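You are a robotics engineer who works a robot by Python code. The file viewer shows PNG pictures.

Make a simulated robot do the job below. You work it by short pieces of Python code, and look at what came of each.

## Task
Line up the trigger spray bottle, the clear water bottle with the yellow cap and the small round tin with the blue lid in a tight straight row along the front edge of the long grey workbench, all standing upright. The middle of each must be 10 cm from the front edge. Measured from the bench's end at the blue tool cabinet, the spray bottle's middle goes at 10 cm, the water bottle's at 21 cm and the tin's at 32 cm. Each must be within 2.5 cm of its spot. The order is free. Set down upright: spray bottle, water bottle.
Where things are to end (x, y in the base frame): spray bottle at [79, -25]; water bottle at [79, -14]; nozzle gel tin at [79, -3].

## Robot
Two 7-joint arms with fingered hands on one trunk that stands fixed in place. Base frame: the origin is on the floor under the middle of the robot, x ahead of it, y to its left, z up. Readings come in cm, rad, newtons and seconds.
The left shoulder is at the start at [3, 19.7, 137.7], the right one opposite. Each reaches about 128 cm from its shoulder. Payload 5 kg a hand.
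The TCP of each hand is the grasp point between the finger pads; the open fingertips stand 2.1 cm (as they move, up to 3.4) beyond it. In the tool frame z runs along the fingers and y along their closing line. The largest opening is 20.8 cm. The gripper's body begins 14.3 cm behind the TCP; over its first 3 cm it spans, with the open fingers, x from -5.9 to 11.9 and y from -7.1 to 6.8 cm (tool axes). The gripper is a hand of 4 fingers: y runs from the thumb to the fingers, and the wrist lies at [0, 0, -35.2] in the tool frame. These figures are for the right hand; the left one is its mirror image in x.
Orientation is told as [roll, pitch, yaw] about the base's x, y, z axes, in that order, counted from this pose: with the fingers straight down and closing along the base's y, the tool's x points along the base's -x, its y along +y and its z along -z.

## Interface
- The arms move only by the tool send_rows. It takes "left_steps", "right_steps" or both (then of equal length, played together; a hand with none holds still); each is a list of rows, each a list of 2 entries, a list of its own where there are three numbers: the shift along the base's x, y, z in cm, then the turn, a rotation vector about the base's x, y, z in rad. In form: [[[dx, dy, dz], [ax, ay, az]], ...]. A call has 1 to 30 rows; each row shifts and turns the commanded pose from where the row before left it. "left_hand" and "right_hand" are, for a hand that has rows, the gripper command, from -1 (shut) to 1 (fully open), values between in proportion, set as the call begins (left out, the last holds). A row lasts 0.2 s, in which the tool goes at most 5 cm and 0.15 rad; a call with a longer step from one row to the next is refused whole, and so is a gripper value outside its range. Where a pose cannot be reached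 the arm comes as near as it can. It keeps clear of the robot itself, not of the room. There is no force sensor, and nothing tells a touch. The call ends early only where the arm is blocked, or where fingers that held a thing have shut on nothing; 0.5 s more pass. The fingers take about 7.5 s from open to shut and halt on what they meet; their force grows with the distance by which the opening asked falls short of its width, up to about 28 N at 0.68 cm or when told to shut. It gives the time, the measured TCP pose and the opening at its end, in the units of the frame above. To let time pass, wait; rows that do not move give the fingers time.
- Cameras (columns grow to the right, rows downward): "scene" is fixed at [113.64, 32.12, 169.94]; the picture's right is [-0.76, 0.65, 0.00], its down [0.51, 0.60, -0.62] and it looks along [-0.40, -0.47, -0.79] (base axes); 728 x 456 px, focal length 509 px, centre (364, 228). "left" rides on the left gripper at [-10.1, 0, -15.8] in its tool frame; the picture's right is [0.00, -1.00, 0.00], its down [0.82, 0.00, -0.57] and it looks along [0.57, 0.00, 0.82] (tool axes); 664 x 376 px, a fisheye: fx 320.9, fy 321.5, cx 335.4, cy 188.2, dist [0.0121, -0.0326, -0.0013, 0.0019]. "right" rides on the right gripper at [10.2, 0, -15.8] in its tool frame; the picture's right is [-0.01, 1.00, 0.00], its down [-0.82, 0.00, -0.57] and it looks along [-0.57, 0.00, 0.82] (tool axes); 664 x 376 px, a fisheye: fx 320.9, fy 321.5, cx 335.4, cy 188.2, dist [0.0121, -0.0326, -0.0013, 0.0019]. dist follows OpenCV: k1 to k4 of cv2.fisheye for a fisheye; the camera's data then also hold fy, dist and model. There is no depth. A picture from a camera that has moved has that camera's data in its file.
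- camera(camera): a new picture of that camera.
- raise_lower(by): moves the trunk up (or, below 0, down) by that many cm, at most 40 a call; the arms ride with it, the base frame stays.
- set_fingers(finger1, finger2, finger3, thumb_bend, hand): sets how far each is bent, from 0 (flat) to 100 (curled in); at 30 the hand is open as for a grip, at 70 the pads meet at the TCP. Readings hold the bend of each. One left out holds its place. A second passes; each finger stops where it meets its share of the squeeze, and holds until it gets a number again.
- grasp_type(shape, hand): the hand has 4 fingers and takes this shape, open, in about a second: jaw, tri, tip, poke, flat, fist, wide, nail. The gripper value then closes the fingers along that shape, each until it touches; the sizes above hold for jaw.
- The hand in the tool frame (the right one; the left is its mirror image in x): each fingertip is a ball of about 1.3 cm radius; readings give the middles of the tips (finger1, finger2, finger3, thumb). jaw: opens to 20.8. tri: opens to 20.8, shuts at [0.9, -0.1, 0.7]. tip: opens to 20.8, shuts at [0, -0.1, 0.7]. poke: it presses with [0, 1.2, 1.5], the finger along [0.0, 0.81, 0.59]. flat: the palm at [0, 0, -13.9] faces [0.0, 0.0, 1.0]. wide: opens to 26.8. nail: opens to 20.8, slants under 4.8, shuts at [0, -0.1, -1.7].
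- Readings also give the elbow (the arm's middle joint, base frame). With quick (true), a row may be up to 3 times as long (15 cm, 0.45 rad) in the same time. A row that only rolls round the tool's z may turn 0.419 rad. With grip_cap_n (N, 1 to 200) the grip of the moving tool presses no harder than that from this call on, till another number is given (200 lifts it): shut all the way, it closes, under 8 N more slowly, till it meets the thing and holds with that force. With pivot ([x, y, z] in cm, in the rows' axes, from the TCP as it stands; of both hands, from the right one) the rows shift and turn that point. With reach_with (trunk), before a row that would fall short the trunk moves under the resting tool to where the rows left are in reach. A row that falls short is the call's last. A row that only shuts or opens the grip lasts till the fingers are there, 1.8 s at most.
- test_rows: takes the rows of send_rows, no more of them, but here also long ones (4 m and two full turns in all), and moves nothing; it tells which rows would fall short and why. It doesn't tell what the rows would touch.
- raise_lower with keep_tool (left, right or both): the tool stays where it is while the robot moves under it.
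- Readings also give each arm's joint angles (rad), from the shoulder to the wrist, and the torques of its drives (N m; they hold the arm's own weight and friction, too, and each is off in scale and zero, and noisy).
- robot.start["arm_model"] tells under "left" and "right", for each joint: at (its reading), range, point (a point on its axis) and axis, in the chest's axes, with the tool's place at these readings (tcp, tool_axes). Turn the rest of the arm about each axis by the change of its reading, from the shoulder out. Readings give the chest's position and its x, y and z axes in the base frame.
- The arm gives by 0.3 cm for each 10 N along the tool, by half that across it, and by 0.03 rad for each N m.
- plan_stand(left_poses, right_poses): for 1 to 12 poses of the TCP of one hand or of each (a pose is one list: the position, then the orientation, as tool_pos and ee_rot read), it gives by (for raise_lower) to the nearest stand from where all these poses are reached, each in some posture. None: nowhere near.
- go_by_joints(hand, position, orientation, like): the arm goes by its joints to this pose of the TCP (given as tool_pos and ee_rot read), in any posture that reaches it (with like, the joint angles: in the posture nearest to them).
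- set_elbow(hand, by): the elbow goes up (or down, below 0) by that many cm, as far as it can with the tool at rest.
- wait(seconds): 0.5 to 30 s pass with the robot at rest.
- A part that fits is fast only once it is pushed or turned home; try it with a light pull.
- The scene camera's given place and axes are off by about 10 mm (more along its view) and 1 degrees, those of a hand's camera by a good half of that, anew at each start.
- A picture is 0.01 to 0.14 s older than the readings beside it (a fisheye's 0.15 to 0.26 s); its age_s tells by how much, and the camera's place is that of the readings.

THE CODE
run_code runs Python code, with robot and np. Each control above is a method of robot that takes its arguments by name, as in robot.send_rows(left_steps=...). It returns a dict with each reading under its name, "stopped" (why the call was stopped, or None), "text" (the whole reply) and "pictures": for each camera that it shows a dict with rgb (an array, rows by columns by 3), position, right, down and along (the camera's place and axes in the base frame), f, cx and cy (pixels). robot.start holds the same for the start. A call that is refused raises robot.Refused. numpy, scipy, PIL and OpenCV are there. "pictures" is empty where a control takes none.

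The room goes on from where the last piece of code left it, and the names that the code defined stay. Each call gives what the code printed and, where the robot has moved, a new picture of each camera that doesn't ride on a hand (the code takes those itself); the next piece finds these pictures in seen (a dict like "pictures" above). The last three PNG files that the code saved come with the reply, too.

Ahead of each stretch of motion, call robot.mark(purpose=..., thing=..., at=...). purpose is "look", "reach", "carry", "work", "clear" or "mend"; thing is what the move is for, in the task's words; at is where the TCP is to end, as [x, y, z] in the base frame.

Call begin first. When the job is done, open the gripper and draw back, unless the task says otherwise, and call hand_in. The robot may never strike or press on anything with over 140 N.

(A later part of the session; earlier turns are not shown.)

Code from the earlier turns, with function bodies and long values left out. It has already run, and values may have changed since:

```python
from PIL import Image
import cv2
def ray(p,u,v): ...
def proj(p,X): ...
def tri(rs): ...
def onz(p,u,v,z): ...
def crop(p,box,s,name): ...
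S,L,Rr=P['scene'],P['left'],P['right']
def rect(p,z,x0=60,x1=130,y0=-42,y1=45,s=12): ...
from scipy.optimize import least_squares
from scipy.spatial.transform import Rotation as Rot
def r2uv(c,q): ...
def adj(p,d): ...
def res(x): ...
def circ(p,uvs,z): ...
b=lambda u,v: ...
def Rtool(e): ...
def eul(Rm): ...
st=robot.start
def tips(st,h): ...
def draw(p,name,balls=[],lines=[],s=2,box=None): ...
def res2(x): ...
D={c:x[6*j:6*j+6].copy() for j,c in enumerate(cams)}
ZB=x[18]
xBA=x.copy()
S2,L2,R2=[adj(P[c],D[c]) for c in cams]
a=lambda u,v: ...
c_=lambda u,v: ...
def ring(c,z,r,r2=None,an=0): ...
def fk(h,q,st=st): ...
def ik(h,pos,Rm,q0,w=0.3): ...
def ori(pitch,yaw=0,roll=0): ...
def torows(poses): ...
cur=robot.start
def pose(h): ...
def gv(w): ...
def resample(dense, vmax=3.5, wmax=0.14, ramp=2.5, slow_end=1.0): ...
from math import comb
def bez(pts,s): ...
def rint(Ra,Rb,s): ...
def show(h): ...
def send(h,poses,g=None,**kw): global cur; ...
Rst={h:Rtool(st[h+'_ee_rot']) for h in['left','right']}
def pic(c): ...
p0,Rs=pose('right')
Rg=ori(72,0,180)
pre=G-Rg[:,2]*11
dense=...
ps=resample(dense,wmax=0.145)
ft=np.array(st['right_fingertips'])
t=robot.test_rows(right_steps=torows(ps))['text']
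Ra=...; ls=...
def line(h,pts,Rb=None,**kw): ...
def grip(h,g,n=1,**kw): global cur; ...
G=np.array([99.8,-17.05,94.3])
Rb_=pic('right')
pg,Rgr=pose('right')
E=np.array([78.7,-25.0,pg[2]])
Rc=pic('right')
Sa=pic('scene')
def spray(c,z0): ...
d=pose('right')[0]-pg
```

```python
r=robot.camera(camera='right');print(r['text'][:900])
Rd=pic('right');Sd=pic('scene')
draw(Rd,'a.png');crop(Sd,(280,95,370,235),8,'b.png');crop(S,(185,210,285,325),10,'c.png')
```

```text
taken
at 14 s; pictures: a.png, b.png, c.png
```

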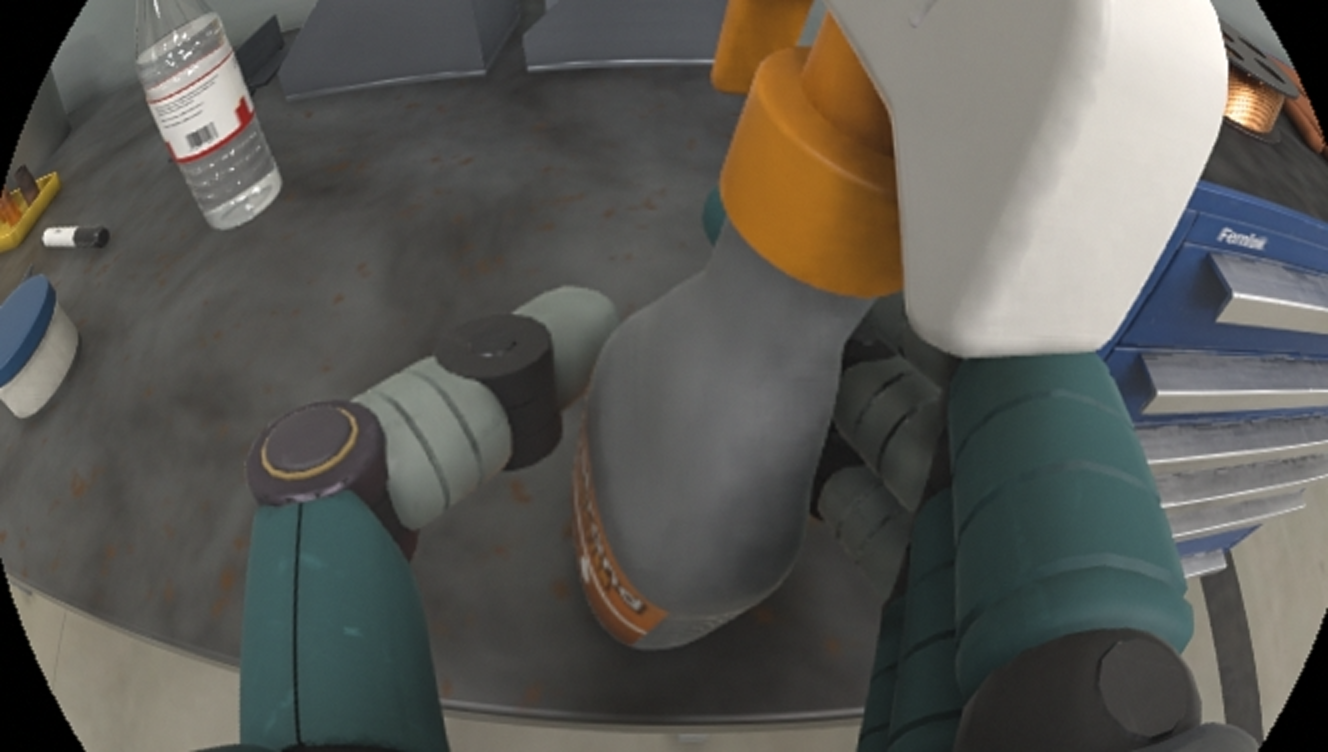

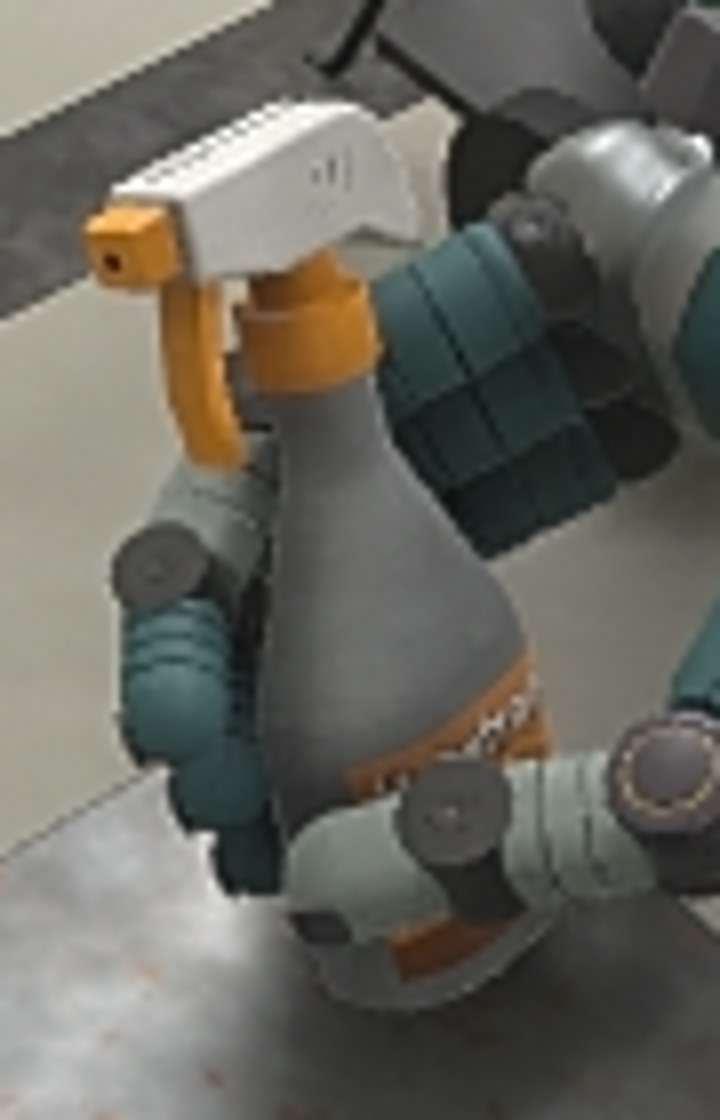

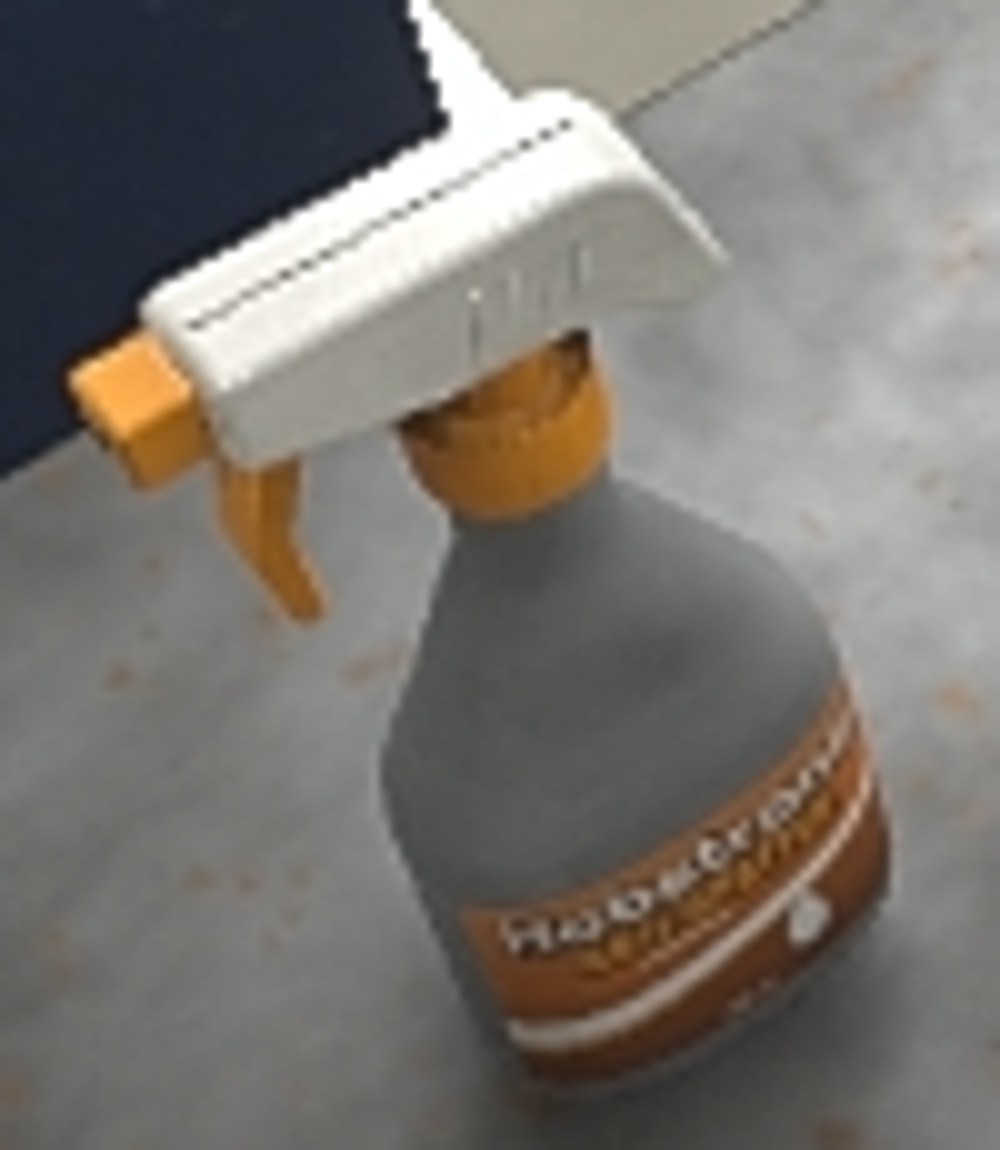

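```python
def blobs(p,z=ZB):
    im=rect(p,z).astype(np.float32);o=(im[...,0]-im[...,2])/(im.sum(2)+30)
    o=cv2.GaussianBlur(o,(0,0),3)-cv2.GaussianBlur(o,(0,0),12)
    return np.clip(o,-0.01,0.03)
# refine the right camera's mount with the bench texture
BS=blobs(S2);mt=[]
from scipy.ndimage import maximum_filter
pk=np.argwhere((BS==maximum_filter(BS,25))&(BS>0.012)&(BS<0.03))
for nm,p in [('R2',R2),('Ra',Ra),('Rb',Rb_),('Rd',Rd)]:
    B=blobs(p);ds=[]
    for v,u in pk:
        if not(50<u<940 and 240<v<715):continue
        t=BS[v-25:v+26,u-25:u+26];w=B[v-40:v+41,u-40:u+41]
        if (w>=0.03).mean()>0.02 or (t>=0.03).mean()>0.05: continue
        m=cv2.matchTemplate(w,t,cv2.TM_CCOEFF_NORMED);_,mx,_,lc=cv2.minMaxLoc(m)
        if mx>0.7:
            du,dv=lc[0]-15,lc[1]-15;ds.append((du,dv))
            mt.append((p,np.array([130-v/12,45-u/12,ZB]),proj(p,[130-(v+dv)/12,45-(u+du)/12,ZB])[0]))
    print(nm,len(ds),np.median(ds,0)/12 if ds else None)
def adjl(p,d):
    A=np.array([p['right'],p['down'],p['along']]).T;return adj(p,np.r_[A@d[:3],A@d[3:]])
f=lambda d:np.r_[np.concatenate([proj(adjl(p,d),X)[0]-uv for p,X,uv in mt]),d[:3]/0.3,d[3:]/0.01]
s_=least_squares(f,np.zeros(6),loss='soft_l1');dR=s_.x;print(dR.round(3),np.median(abs(s_.fun)))
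R2n,Ran,Rbn,Rdn=[adjl(p,dR) for p in(R2,Ra,Rb_,Rd)]
o_=lambda u,v:np.array([185+u/10-.5,210+v/10-.5]);n_=lambda u,v:np.array([280+u/8-.5,95+v/8-.5]);h_=lambda u,v:np.array([u/2-.5,v/2-.5])
def model(m):
    K={1:[m[0],m[1],m[2]],2:[m[0],-m[1],m[2]],3:[m[0],m[1],m[3]],4:[m[4],0,m[5]],6:[m[6],0,m[7]],7:[m[8],m[9],m[10]],10:[-m[8],m[9],m[10]],8:[m[8],m[9],m[11]],9:[m[12],m[13],m[14]],13:[m[12],-m[13],m[14]]}
    return {k:np.array(v) for k,v in K.items()}
def ringd(z,r,r2):
    t=np.linspace(0,2*np.pi,240);return np.c_[r*np.cos(t),r2*np.sin(t),np.full(240,z)]
def dcurve(uv,C):
    A,B=C[:-1],C[1:];t=np.clip(((uv-A)*(B-A)).sum(1)/((B-A)**2).sum(1),0,1);return np.linalg.norm(A+t[:,None]*(B-A)-uv,axis=1).min()
O0=[(S2,1,o_(113,443),.7),(S2,2,o_(68,378),.7),(S2,3,o_(143,490),.7),(S2,4,o_(188,330),.7),(S2,6,o_(310,615),.7),(S2,7,o_(460,910),.7),(S2,8,o_(540,1083),.7),(S2,9,o_(725,265),1),(R2n,9,c_(367,600),1),(R2n,13,c_(468,594),1),(R2n,4,c_(390,903),1),(Ran,10,h_(635,243),1.5),(Rbn,10,h_(612,437),2)]
O0[8],O0[9]=(R2n,13,c_(367,600),1),(R2n,9,c_(468,594),1)
O1=[(Sd,1,n_(138,240),.7),(Sd,2,n_(84,225),.7),(Sd,3,n_(143,290),.7),(Sd,4,n_(143,176),.7),(Sd,6,n_(220,465),.7),(Rdn,6,h_(745,85),6),(Sd,7,n_(346,772),.7),(Sd,8,n_(402,982),.7),(Sd,9,n_(418,235),1),(Rdn,9,h_(945,350),8),(Rdn,13,h_(1108,347),8),(Rdn,10,h_(668,612),2)]
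C0=[(Rbn,'c',[h_(*q) for q in[(575,25),(620,40),(660,44),(700,40),(742,22)]],2),(S2,'c',[o_(*q) for q in[(412,470),(450,510),(510,520),(570,500),(608,450)]],.8),(S2,'b',[o_(*q) for q in[(560,1100),(650,1085),(750,1030),(850,955)]],1),(Rbn,'b',[h_(665,542)],2),(Ran,'b',[h_(668,357)],2)]
C1=[(Rdn,'c',[h_(*q) for q in[(720,195),(745,243),(800,280),(860,296),(900,288)]],3),(Sd,'c',[n_(*q) for q in[(250,385),(300,396),(350,382),(380,355)]],.8),(Sd,'b',[n_(*q) for q in[(330,990),(400,1010),(480,985),(545,930)]],1)]
def rs(x):
    m=x[9:];K=model(m);r=[]
    for O,Cc,t,Rm in[(O0,C0,np.r_[x[:2],ZB],Rot.from_euler('z',x[2]).as_matrix()),(O1,C1,x[3:6],Rot.from_rotvec(x[6:9]).as_matrix())]:
        for p,k,uv,sg in O:r+=list((proj(p,t+Rm@K[k])[0]-uv)/sg)
        for p,k,uvs,sg in Cc:
            C=proj(p,t+(ringd(m[15],m[16],m[16]) if k=='c' else ringd(0.2,m[17],m[18]))@Rm.T)
            r+=[dcurve(uv,C)/sg for uv in uvs]
    return np.array(r)
x0=np.r_[100.1,-17.1,0,76,-24,89,0.15,-0.2,0.2, 6,.75,22,20.5,3.9,22.5,3.5,15,3.3,1.5,7,1,-4.5,1,19,15.6,1.6,3.8,2.3]
sb=least_squares(rs,x0,loss='soft_l1');xb=sb.x;print(sb.cost,xb.round(2));print(sb.fun.round(1))
Rbot=Rot.from_rotvec(xb[6:9]).as_matrix();print(Rbot.round(3),np.degrees(np.arccos(Rbot[2,2])))
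print(np.sqrt(np.diag(np.linalg.inv(sb.jac.T@sb.jac)))[:9].round(3))
m=xb[9:]
def spl(t,Rm):
    K=model(m);return [t+l@Rm.T for l in[ringd(m[15],m[16],m[16]),ringd(m[15]+1.8,m[16],m[16]),ringd(.2,m[17],m[18]),ringd(8,4.2,2.4),np.array([K[2],K[1],K[3]]),np.array([K[7],K[8]]),np.array([K[9],K[13]]),np.array([K[4],K[4]-[6.5,0,0.2]])]]
ll=spl(xb[3:6],Rbot);draw(Rdn,'a.png',tips(cur,'right'),ll);draw(Sd,'b.png',tips(cur,'right'),ll,s=7,box=(270,95,390,235))
print(((tips(cur,'right')-xb[3:6])@Rbot).round(2))
```

```text
R2 26 [0. 0.]
Ra 16 [-0.75       -0.33333333]
Rb 12 [-0.66666667 -0.08333333]
Rd 31 [-0.58333333  0.08333333]
[ 0.811  0.173  0.288  0.003 -0.009  0.001] 0.7110473222277278
83.64209585078521 [ 9.996e+01 -1.704e+01  6.000e-02  7.483e+01 -2.398e+01  8.883e+01
  2.500e-01 -9.000e-02  8.000e-02  6.040e+00  8.000e-01  2.297e+01
  2.177e+01  4.250e+00  2.328e+01  4.240e+00  1.574e+01  3.940e+00
  1.170e+00  7.810e+00  1.430e+00 -3.820e+00  9.100e-01  1.832e+01
  1.617e+01  1.790e+00  3.860e+00  2.340e+00]
[ 0.5 -0.3 -1.5 -0.1 -0.7 -0.3 -0.3 -0.3 -0.5 -0.5  1.3 -1.4  0.4 -0.3
 -0.  -0.  -1.3 -0.1 -4.9 -0.2  0.3  6.3  0.9  0.1 -0.2 -2.3  3.8  1.5
  0.   0.9  2.7  0.2  1.4  1.9  2.2  2.8  1.   0.2  0.4  1.1  0.2  1.2
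 -0.3  0.5  1.6 -0.1  0.6  0.3  5.6  2.6  2.1  3.5  3.2 -1.8 -3.6  0.7
 -6.6  0.3  9.7  3.5  1.8 -1.6  0.3  0.1 -4.   1.1  2.   3.   2.   0.3
  2.   6.9  0.9  2.8  0.8  0.3  0.   0.1  1.2]
[[ 0.992 -0.093 -0.08 ]
 [ 0.07   0.966 -0.248]
 [ 0.1    0.24   0.966]] 15.075786131725586
[0.092 0.09  0.02  0.212 0.247 0.136 0.016 0.013 0.041]
[[ 6.22 -1.17  9.98]
 [ 4.76 -2.1   6.69]
 [ 3.2  -3.08  3.41]
 [ 4.62  2.48  5.75]]
at 14 s; pictures: a.png, b.png
```

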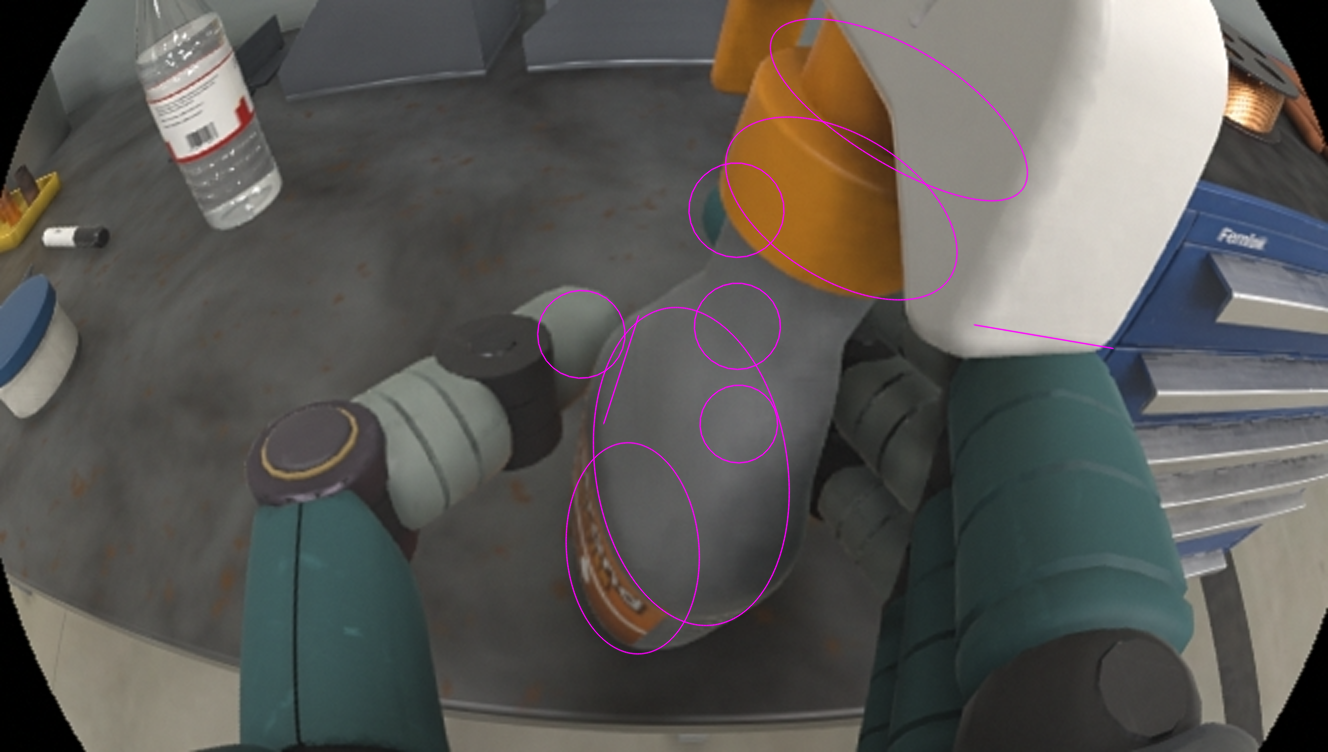

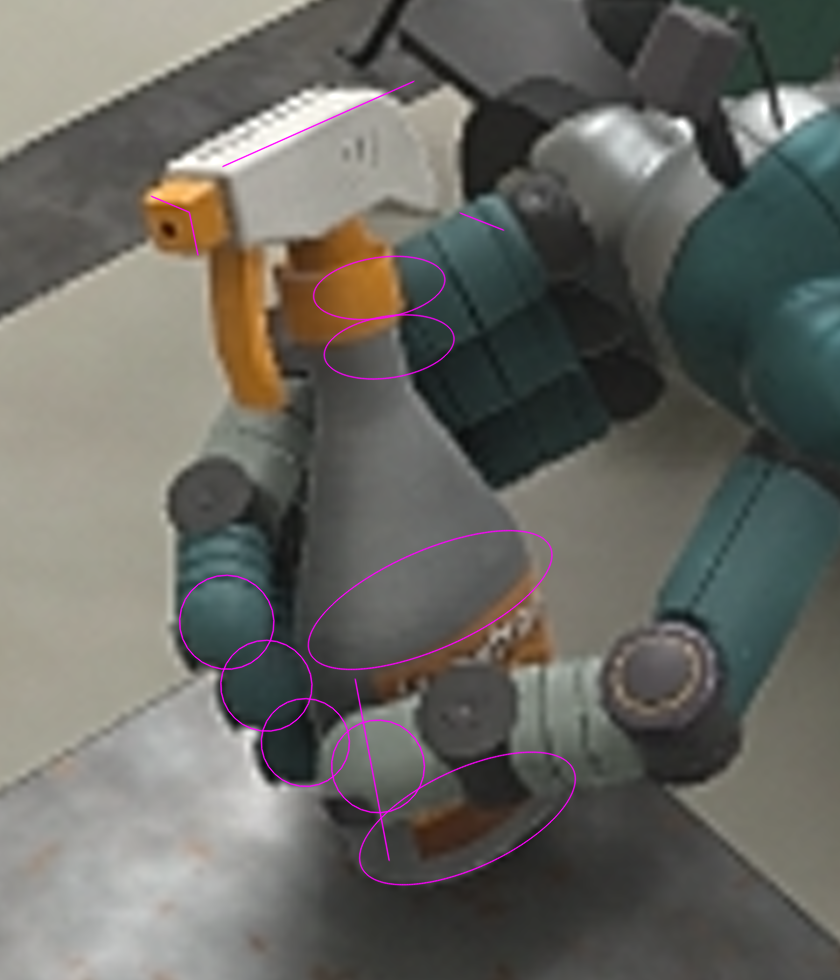

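```python
def mount(p,Rt,d,h='right'):
    # p already adjusted by D[h]; re-adjust to d
    Q=Rt@Rst[h].T;d0=xBA[{'left':6,'right':12}[h]:][:6]
    q=adj(p,np.r_[-Q@d0[:3],-Q@d0[3:]]);return adj(q,np.r_[Q@d[:3],Q@d[3:]])
def Rof(p): # tool rotation from the camera's axes
    A=np.array([p['right'],p['down'],p['along']]).T;A0=np.array([R2['right'],R2['down'],R2['along']]).T
    return Rot.from_matrix(A@A0.T).as_matrix()@Rst['right']
grp={}
for p,X,uv in mt: grp.setdefault(id(p),[p,Rof(p),[],[]]);grp[id(p)][2].append(proj(S2,X)[0]);grp[id(p)][3].append(uv)
def onzv(p,uv,z):
    uv=np.array(uv);d=np.outer((uv[:,0]-p['cx'])/p['f'],p['right'])+np.outer((uv[:,1]-p['cy'])/p['f'],p['down'])+p['along']
    return p['position']+d*((z-p['position'][2])/d[:,2])[:,None]
def res3(x):
    r=list(res2(x));Sx=adj(S,x[:6])
    for p,Rt,su,uv in grp.values():
        r+=list(((proj(mount(p,Rt,x[12:18]),onzv(Sx,su,x[18]))-np.array(uv))/1.2).ravel())
    return np.array(r)
s3=least_squares(res3,xBA,loss='soft_l1',f_scale=1.5);x3=s3.x
print(s3.cost,x3[:18].reshape(3,6).round(3),x3[18],x3[37:39],np.median(abs(s3.fun[-170:])))
def scn(p): return adj(adj(p,-xBA[:6]),x3[:6])
mp={id(S2):scn(S2),id(Sd):scn(Sd)}
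for pn,p in zip((R2n,Ran,Rbn,Rdn),(R2,Ra,Rb_,Rd)): mp[id(pn)]=mount(p,Rof(p),x3[12:18])
keep=(O0,O1,C0,C1)
O0,O1,C0,C1=[[(mp[id(e[0])],)+tuple(e[1:]) for e in l] for l in keep]
ZB=x3[18]
best=None
for yw in [0.1,0.35,0.6]:
    x0[8]=yw;x0[3:6]=[76,-25,89]
    sb=least_squares(rs,x0,x_scale=np.r_[1,1,.1,1,1,1,.1,.1,.1,np.ones(19)]);sb=least_squares(rs,sb.x,loss='soft_l1');print(sb.cost,sb.x[:9].round(2))
    if best is None or sb.cost<best.cost:best=sb
xb=best.x;m=xb[9:];print(m.round(2),best.fun.round(1));Rbot=Rot.from_rotvec(xb[6:9]).as_matrix();print(Rbot.round(3))
ll=spl(xb[3:6],Rbot);draw(mp[id(Rdn)],'a.png',tips(cur,'right'),ll);draw(mp[id(Sd)],'b.png',tips(cur,'right'),ll,s=7,box=(270,95,390,235))
draw(mp[id(S2)],'c.png',[],spl(np.r_[xb[:2],ZB],Rot.from_euler('z',xb[2]).as_matrix()),s=8,box=(185,210,285,325))
print(((tips(cur,'right')-xb[3:6])@Rbot).round(2))
```

```text
65.87535227213391 [[ 1.702e+00  7.860e-01  1.334e+00 -1.000e-03  2.000e-03  9.000e-03]
 [ 5.330e-01 -1.750e-01  4.860e-01 -1.200e-02 -4.000e-03 -6.000e-03]
 [ 1.760e-01  2.510e-01  2.730e-01 -1.000e-03 -7.000e-03  5.000e-03]] 87.7581116909165 [ 68.94855537 -34.74542519] 0.34657440676229595
91.43195388998492 [ 1.0008e+02 -1.6910e+01  6.0000e-02  7.4910e+01 -2.3310e+01  8.9530e+01
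  2.8000e-01 -9.0000e-02  2.0000e-01]
91.43195388995697 [ 1.0008e+02 -1.6910e+01  6.0000e-02  7.4910e+01 -2.3310e+01  8.9530e+01
  2.8000e-01 -9.0000e-02  2.0000e-01]
91.43195388972842 [ 1.0008e+02 -1.6910e+01  6.0000e-02  7.4910e+01 -2.3310e+01  8.9530e+01
  2.8000e-01 -9.0000e-02  2.0000e-01]
[ 6.08  0.78 22.76 21.52  4.31 23.12  4.26 15.52  4.11  1.43  7.84  1.48
 -3.73  0.95 18.2  15.29  1.78  4.01  2.57] [ 0.8 -0.3 -1.   0.1 -0.4 -0.1 -0.2 -0.2 -0.4 -0.5  0.7 -0.5 -0.4  0.4
 -0.3  0.3 -0.6 -1.1 -4.  -1.2  0.8  4.3  0.1  1.5 -0.2 -1.   5.5  2.1
  4.2  2.1  6.1  1.3  2.6  4.8  5.2  4.1  0.9  0.2  0.5  0.9  0.4  1.7
 -0.5 -0.2  0.5  0.3  0.7  0.   3.5  1.6  2.3  3.4  2.1 -3.  -0.7 -0.1
 -2.4  0.   6.1  1.1  6.4 -4.6  2.3 -3.3 -0.6 -0.2  2.7  3.   1.5  0.3
  2.4  7.3  0.5  0.3  3.5  1.2  0.1  0.1  1.2]
[[ 0.975 -0.212 -0.062]
 [ 0.186  0.94  -0.286]
 [ 0.119  0.267  0.956]]
[[ 5.66 -2.26  9.64]
 [ 4.13 -3.16  6.36]
 [ 2.49 -4.08  3.1 ]
 [ 4.54  1.36  5.24]]
at 14 s; pictures: a.png, b.png, c.png
```

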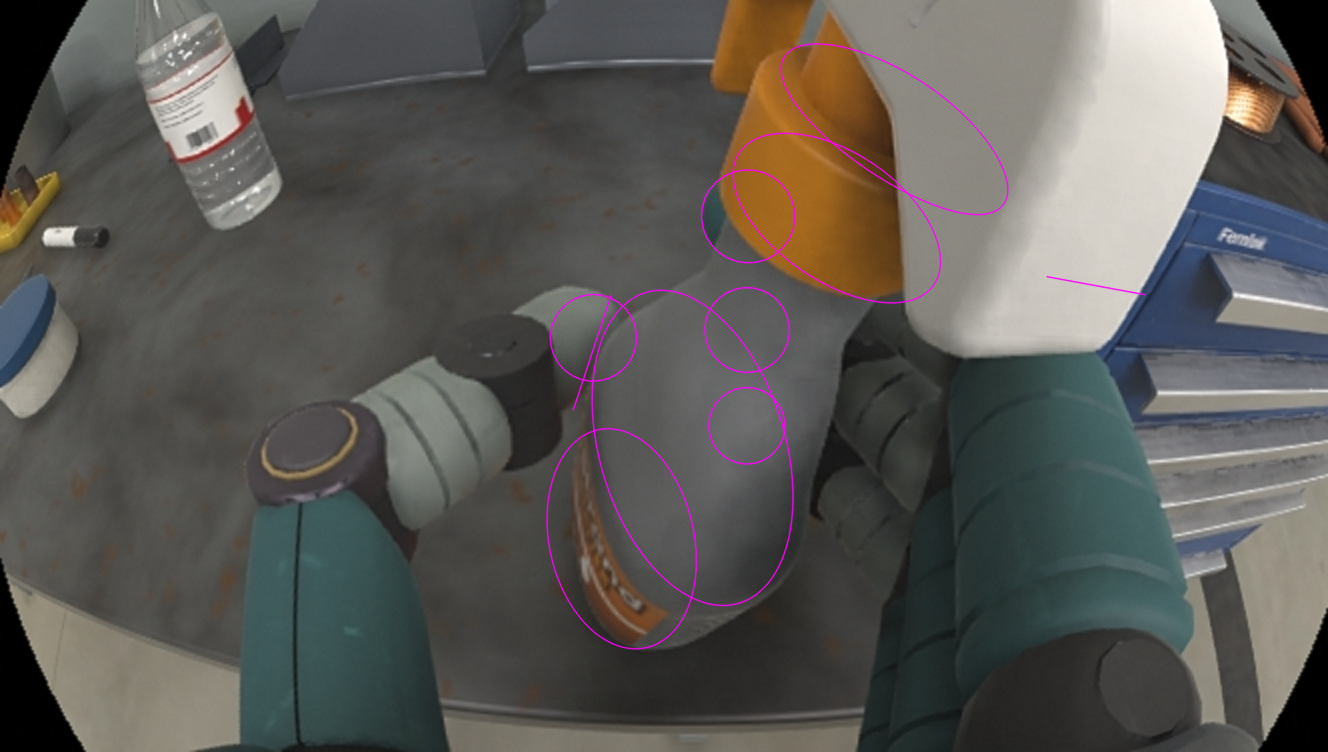

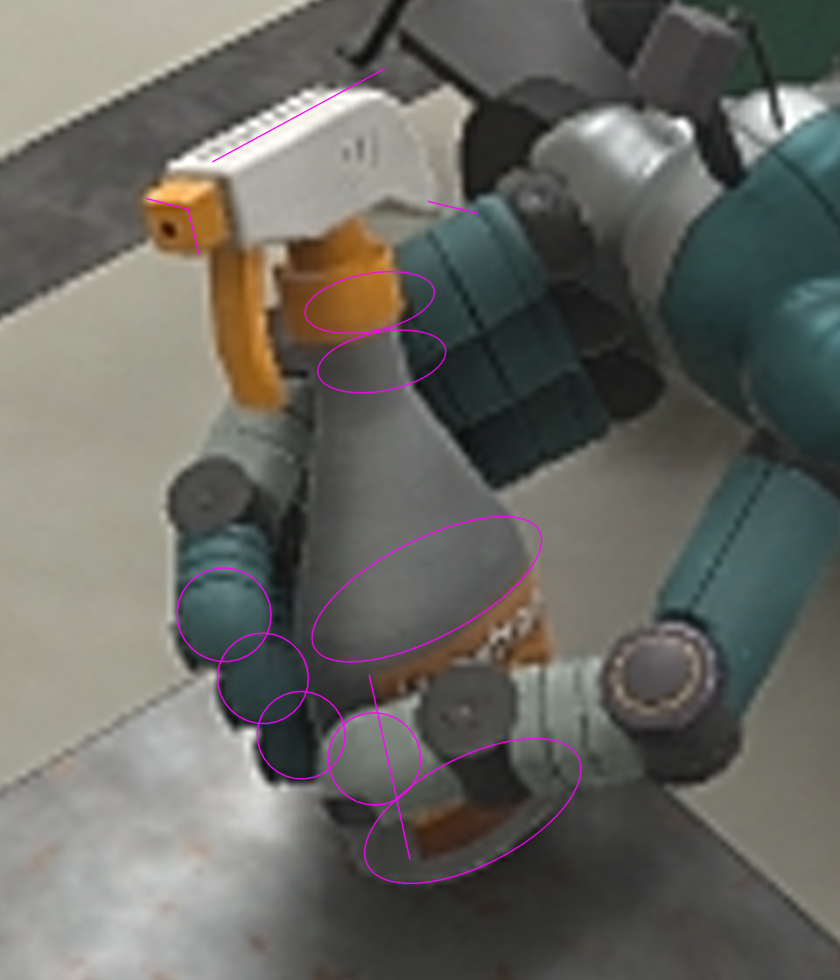

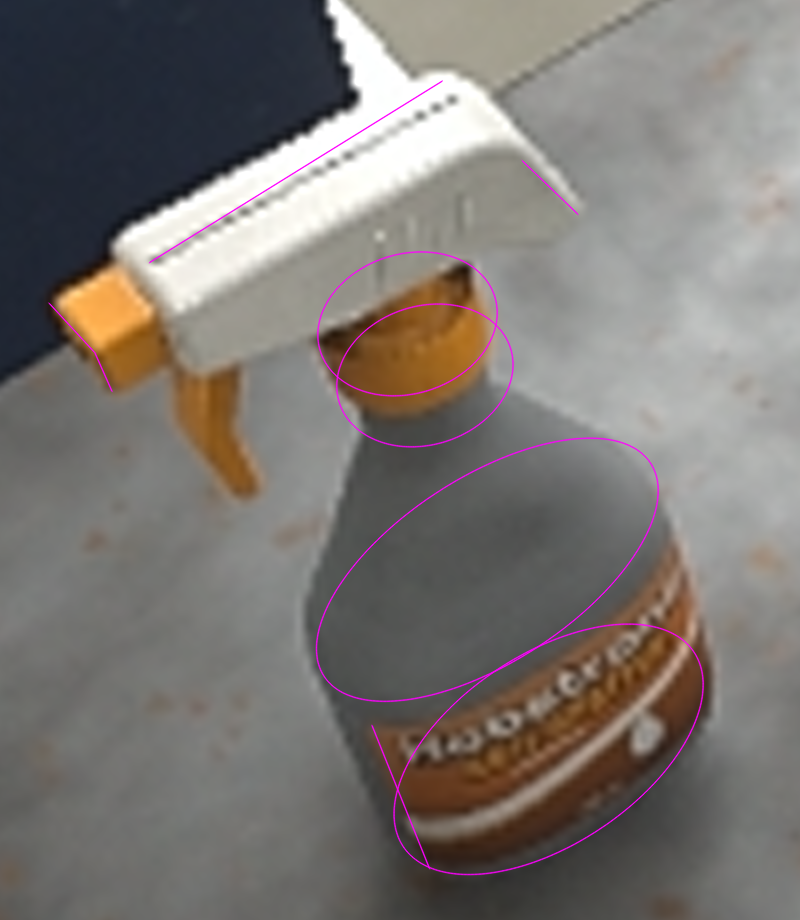

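```python
pRb=mp[id(Rbn)];pRd=mp[id(Rdn)];pRa=mp[id(Ran)];pR2=mp[id(R2n)]
C0b=C0+[(pRa,'c',[h_(625,3),h_(665,11),h_(705,6)],1.5),(pR2,'c',[c_(315,615),c_(340,585),c_(385,575),c_(425,585)],.8)]
def rs(x):
    m=x[9:];K=model(m);K[10]=np.array([m[20],m[21],m[10]]);r=[]
    for O,Cc,t0,Rm in[(O0,C0b,np.r_[x[:2],ZB],Rot.from_euler('z',x[2]).as_matrix()),(O1,C1,x[3:6],Rot.from_rotvec(x[6:9]).as_matrix())]:
        tt=lambda p:t0+(m[22:25] if p is pRb else m[25:28] if p is pRd else m[28:31] if p is pRa else 0)
        for p,k,uv,sg in O:r+=list((proj(p,tt(p)+Rm@K[k])[0]-uv)/(sg*(2 if k in(9,13) else 1)))
        for p,k,uvs,sg in Cc:
            C=proj(p,tt(p)+(ringd(m[15],m[16],m[16])+[m[19],0,0] if k=='c' else ringd(0.2,m[17],m[18]))@Rm.T)
            r+=[dcurve(uv,C)/sg for uv in uvs]
    return np.r_[r,m[22:31]/0.2]
x0b=np.r_[x0,1,-3.5,1.4,np.zeros(9)];x0b[8]=.25
sb=least_squares(rs,x0b);best=least_squares(rs,sb.x,loss='soft_l1');print(best.cost,best.x[:9].round(3))
xb=best.x;m=xb[9:];print(m.round(2),best.fun.round(1));Rbot=Rot.from_rotvec(xb[6:9]).as_matrix();print(Rbot.round(3))
print(np.sqrt(np.diag(np.linalg.inv(best.jac.T@best.jac)))[:9].round(3))
def spl(t,Rm):
    K=model(m);o=[m[19],0,0];return [t+l@Rm.T for l in[ringd(m[15],m[16],m[16])+o,ringd(m[15]+1.8,m[16],m[16])+o,ringd(.2,m[17],m[18]),ringd(8,4.6,2.4),np.array([K[2],K[1],K[3]]),np.array([K[7],K[8]]),np.array([K[9],K[13]]),np.array([K[4],K[4]-[6.5,0,0.2]])]]
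draw(pRd,'a.png',tips(cur,'right'),spl(xb[3:6]+m[25:28],Rbot));draw(mp[id(Sd)],'b.png',tips(cur,'right'),spl(xb[3:6],Rbot),s=7,box=(270,95,390,235))
draw(mp[id(S2)],'c.png',[],spl(np.r_[xb[:2],ZB],Rot.from_euler('z',xb[2]).as_matrix()),s=8,box=(185,210,285,325))
print(((tips(cur,'right')-xb[3:6])@Rbot).round(2))
```

```text
27.626334566262674 [ 1.00164e+02 -1.69030e+01  1.00000e-02  7.55640e+01 -2.32510e+01
  8.98550e+01  3.21000e-01 -1.32000e-01  3.46000e-01]
[ 5.890e+00  7.400e-01  2.233e+01  2.105e+01  4.150e+00  2.283e+01
  4.060e+00  1.565e+01  3.980e+00  1.610e+00  7.750e+00  1.450e+00
 -3.750e+00  1.170e+00  1.836e+01  1.627e+01  1.670e+00  4.000e+00
  2.660e+00  2.000e-02 -4.280e+00  1.210e+00 -5.000e-02 -6.000e-02
  9.000e-02 -5.000e-02  1.150e+00 -1.440e+00  1.200e-01 -3.000e-02
  1.900e-01] [ 0.7 -0.2  0.1  0.3 -0.4  0.2  0.1 -0.2 -0.7 -2.9  0.6 -0.1 -0.7  0.5
  0.2  0.8 -0.3 -0.  -0.5 -0.  -0.8  2.5  0.4  0.3  0.4 -0.3  0.1  0.5
  0.   0.1  0.3  0.2  0.1  0.2  0.2  0.7  0.8  0.1  1.   0.4  0.   0.2
  0.5  0.1  0.4  0.4  0.8  0.4  0.4 -0.8 -0.9 -0.4  0.9  0.7 -0.2  1.1
  0.7  0.4  0.4 -2.1  0.4  0.3 -1.  -0.6 -0.   0.4 -0.6  1.1  0.  -0.8
 -0.3 -0.8  0.3  1.3  1.4  0.2  0.5  0.3  0.3  0.4  0.7  0.6  0.5  0.3
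  0.3  0.3 -0.2 -0.3  0.4 -0.2  5.7 -7.2  0.6 -0.2  1. ]
[[ 0.933 -0.353 -0.073]
 [ 0.311  0.891 -0.331]
 [ 0.182  0.286  0.941]]
[0.158 0.064 0.026 0.262 0.355 0.431 0.016 0.017 0.032]
[[ 4.85 -2.58  9.36]
 [ 3.12 -3.37  6.16]
 [ 1.28 -4.18  2.99]
 [ 4.14  0.99  4.83]]
at 14 s; pictures: a.png, b.png, c.png
```

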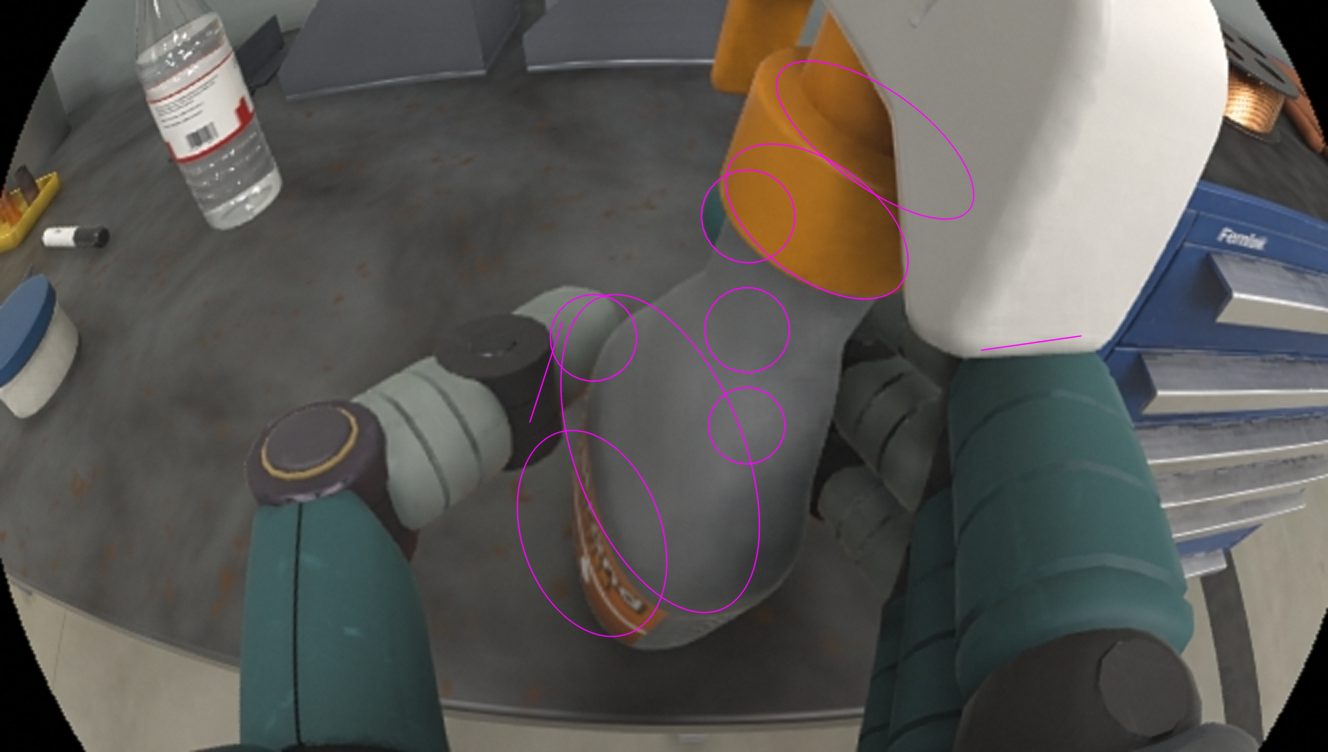

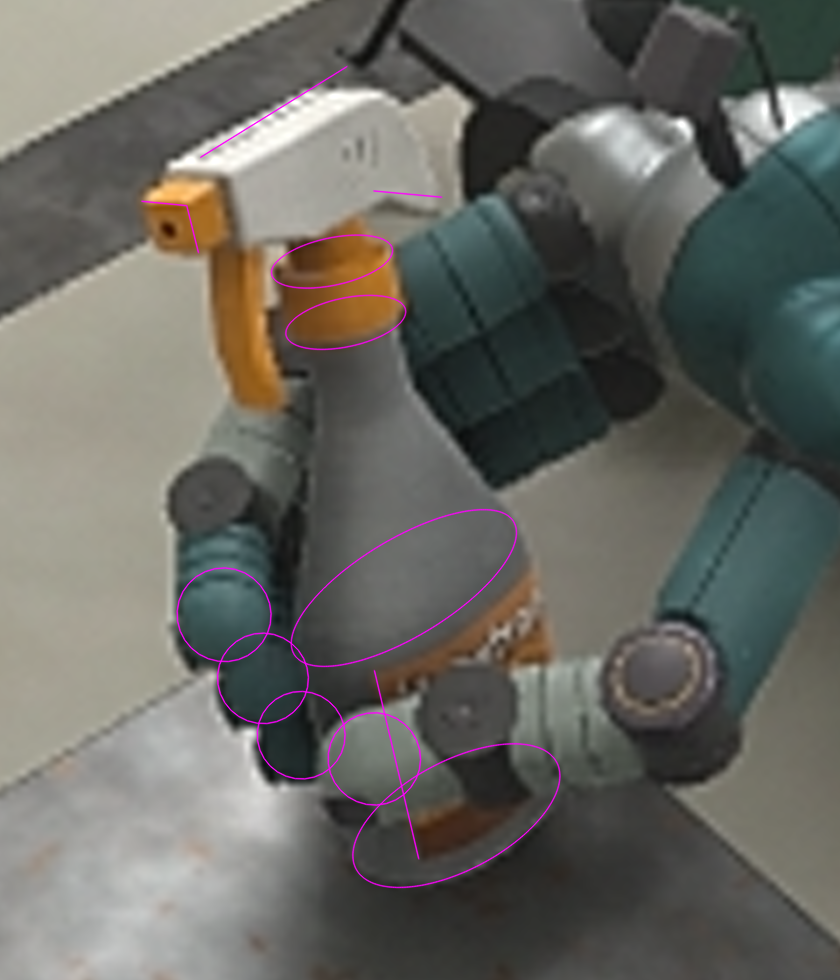

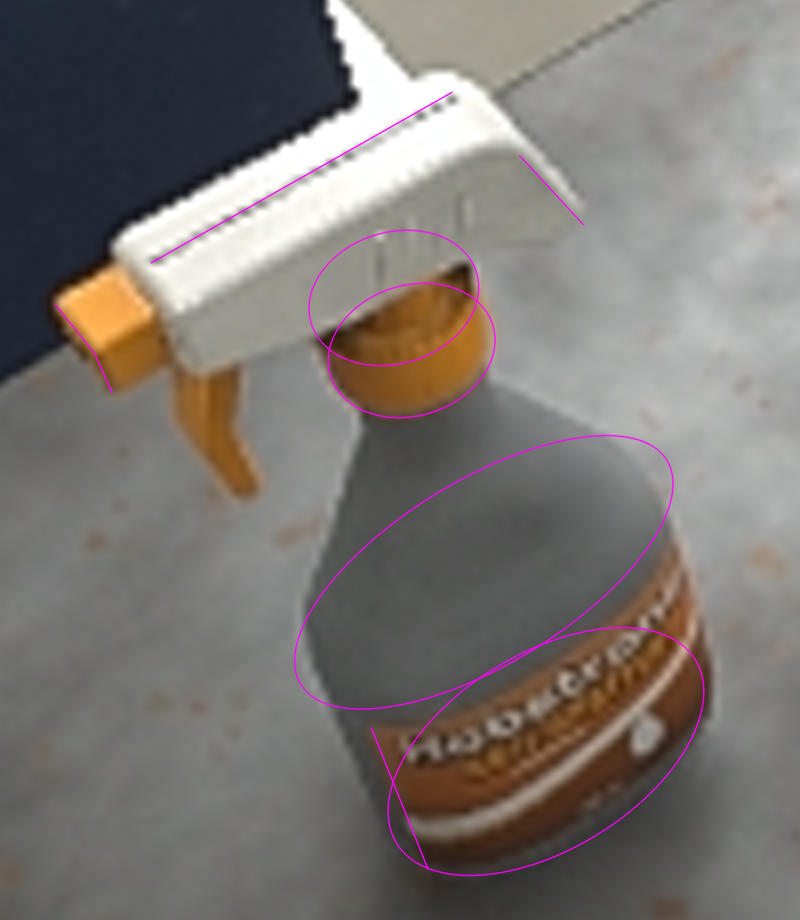

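```python
print([p['age_s'] for p in(Rc,Rd,Sa,Sd)])
def orange(p,box):
    im=p['rgb'][box[1]:box[3],box[0]:box[2]].astype(float);k=(im[...,0]>2.2*im[...,2]+20)&(im[...,1]>0.45*im[...,0]);v,u=np.nonzero(k);return round(u.mean()+box[0],2),round(v.mean()+box[1],2),len(u)
print(orange(Rc,(340,0,470,160)),orange(Rd,(340,0,470,160)),orange(Sa,(280,100,340,160)),orange(Sd,(280,100,340,160)))
for i in range(3):
    r=robot.camera(camera='right');p=r['pictures']['right'];r2=robot.camera(camera='scene');q=r2['pictures']['scene']
    print(r.get('clock'),p['age_s'],orange(p,(340,0,470,160)),q['age_s'],orange(q,(280,100,340,160)))
print({k:v for k,v in r.items() if k!='pictures'});print({k:v for k,v in p.items() if k!='rgb'});print({k:v for k,v in pRd.items() if k!='rgb'})
print(tri([ray(pRd,*h_(817,222)),ray(mp[id(Sd)],319,140.3)]))
Ld=pic('left');Ld=mount(Ld,pose('left')[1],x3[6:12],'left')
draw(Ld,'a.png',tips(cur,'right'),spl(xb[3:6],Rbot),s=6,box=(500,0,664,150))
```

```text
[0.23, 0.23, 0.022, 0.022]
(np.float64(403.9), np.float64(75.75), 10097) (np.float64(403.87), np.float64(75.73), 10081) (np.float64(309.53), np.float64(135.8), 378) (np.float64(309.52), np.float64(135.8), 383)
None 0.23 (np.float64(403.83), np.float64(75.76), 10074) 0.022 (np.float64(309.48), np.float64(135.78), 380)
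None 0.23 (np.float64(403.87), np.float64(75.74), 10086) 0.022 (np.float64(309.49), np.float64(135.8), 382)
None 0.23 (np.float64(403.92), np.float64(75.77), 10094) 0.022 (np.float64(309.55), np.float64(135.81), 380)
{'stopped': None, 'text': 'taken', 'taken': ''}
{'position': array([ 66.71, -24.92, 110.15]), 'right': array([ 0.0052, -0.9999, -0.0077]), 'down': array([-7.983e-01,  5.000e-04, -6.022e-01]), 'along': array([ 0.6022,  0.0093, -0.7982]), 'f': 320.9, 'cx': 335.4, 'cy': 188.2, 'fy': 321.5, 'dist': array([ 0.0121, -0.0326, -0.0013,  0.0019]), 'model': 'fisheye', 'age_s': 0.23}
{'position': array([ 66.39778194, -25.17170775, 110.06747336]), 'right': array([ 0.00777977, -0.99990692, -0.00345816]), 'down': array([-0.80270052, -0.00416891, -0.59630737]), 'along': array([ 0.59629389,  0.00743688, -0.80264118]), 'f': 320.9, 'cx': 335.4, 'cy': 188.2, 'fy': 321.5, 'dist': array([ 0.0121, -0.0326, -0.0013,  0.0019]), 'model': 'fisheye', 'age_s': 0.23}
(array([ 74.06, -28.01, 104.53]), [0.94, 0.94])
at 14 s; pictures: a.png
```

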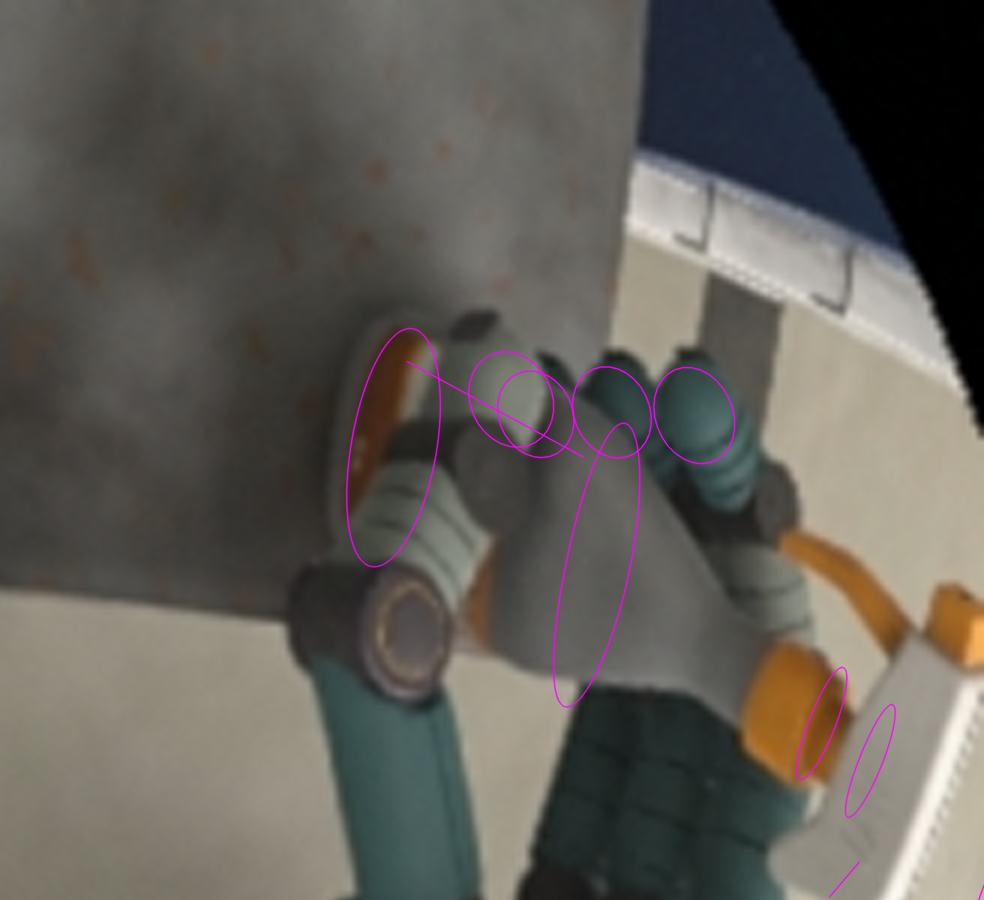

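```python
print(Ld['age_s'])
pSd=mp[id(Sd)];l_=lambda u,v:np.array([500+u/6-.5,v/6-.5])
mfix=m.copy()
def fitpose(O,Cc,x0,prior=None):
    K=model(mfix);K[10]=np.array([mfix[20],mfix[21],mfix[10]])
    def f(x):
        t=x[:3];Rm=Rot.from_rotvec(x[3:]).as_matrix();r=[]
        for p,k,uv,sg in O:r+=list((proj(p,t+Rm@K[k])[0]-uv)/(sg*(2 if k in(9,13) else 1)))
        for p,k,uvs,sg in Cc:
            C=proj(p,t+(ringd(mfix[15],mfix[16],mfix[16]) if k=='c' else ringd(0.2,mfix[17],mfix[18]))@Rm.T)
            r+=[dcurve(uv,C)/sg for uv in uvs]
        return np.r_[r,prior(x) if prior else []]
    s=least_squares(f,x0,loss='soft_l1');Rm=Rot.from_rotvec(s.x[3:]).as_matrix()
    print(round(s.cost,1),s.x.round(3),'axis',Rm[:,2].round(3),'low',(s.x[:3]+ringd(0,4,2.3)@Rm.T)[:,2].min().round(2),'sd',np.sqrt(np.diag(np.linalg.inv(s.jac.T@s.jac))).round(3));return s.x[:3],Rm
OA=[e for e in O1 if e[0] is pRd]+[(Ld,6,l_(785,542),1),(Ld,8,l_(400,333),1.5)]
CA=[e for e in C1 if e[0] is pRd]+[(Ld,'c',[l_(778,642),l_(752,680),l_(742,720),l_(748,750)],1),(Ld,'b',[l_(385,312),l_(345,380),l_(328,460),l_(328,520)],1)]
tA,RA=fitpose(OA,CA,xb[3:9])
tB,RB=fitpose([e for e in O1 if e[0] is pSd],[e for e in C1 if e[0] is pSd],xb[3:9],lambda x:[(x[2]-tA[2])/0.3])
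print(((tips(cur,'right')-tA)@RA).round(2));print(((tips(cur,'right')-tB)@RB).round(2))
draw(pRd,'a.png',[],spl(tA,RA));draw(Ld,'b.png',[],spl(tA,RA),s=6,box=(500,0,664,150))
```

```text
0.258
5.3 [ 75.638 -24.073  87.938   0.204  -0.097   0.145] axis [-0.081 -0.209  0.975] low 87.31 sd [0.159 0.227 0.111 0.013 0.013 0.037]
5.1 [ 74.773 -24.224  88.1     0.37   -0.161   0.34 ] axis [-0.092 -0.38   0.921] low 86.96 sd [0.222 0.258 0.341 0.016 0.015 0.028]
[[ 5.4  -1.57 10.85]
 [ 3.9  -2.28  7.52]
 [ 2.29 -3.02  4.2 ]
 [ 4.06  2.34  6.77]]
[[ 6.6  -1.02 10.45]
 [ 4.76 -1.96  7.35]
 [ 2.8  -2.9   4.28]
 [ 5.71  2.35  5.8 ]]
at 14 s; pictures: a.png, b.png
```

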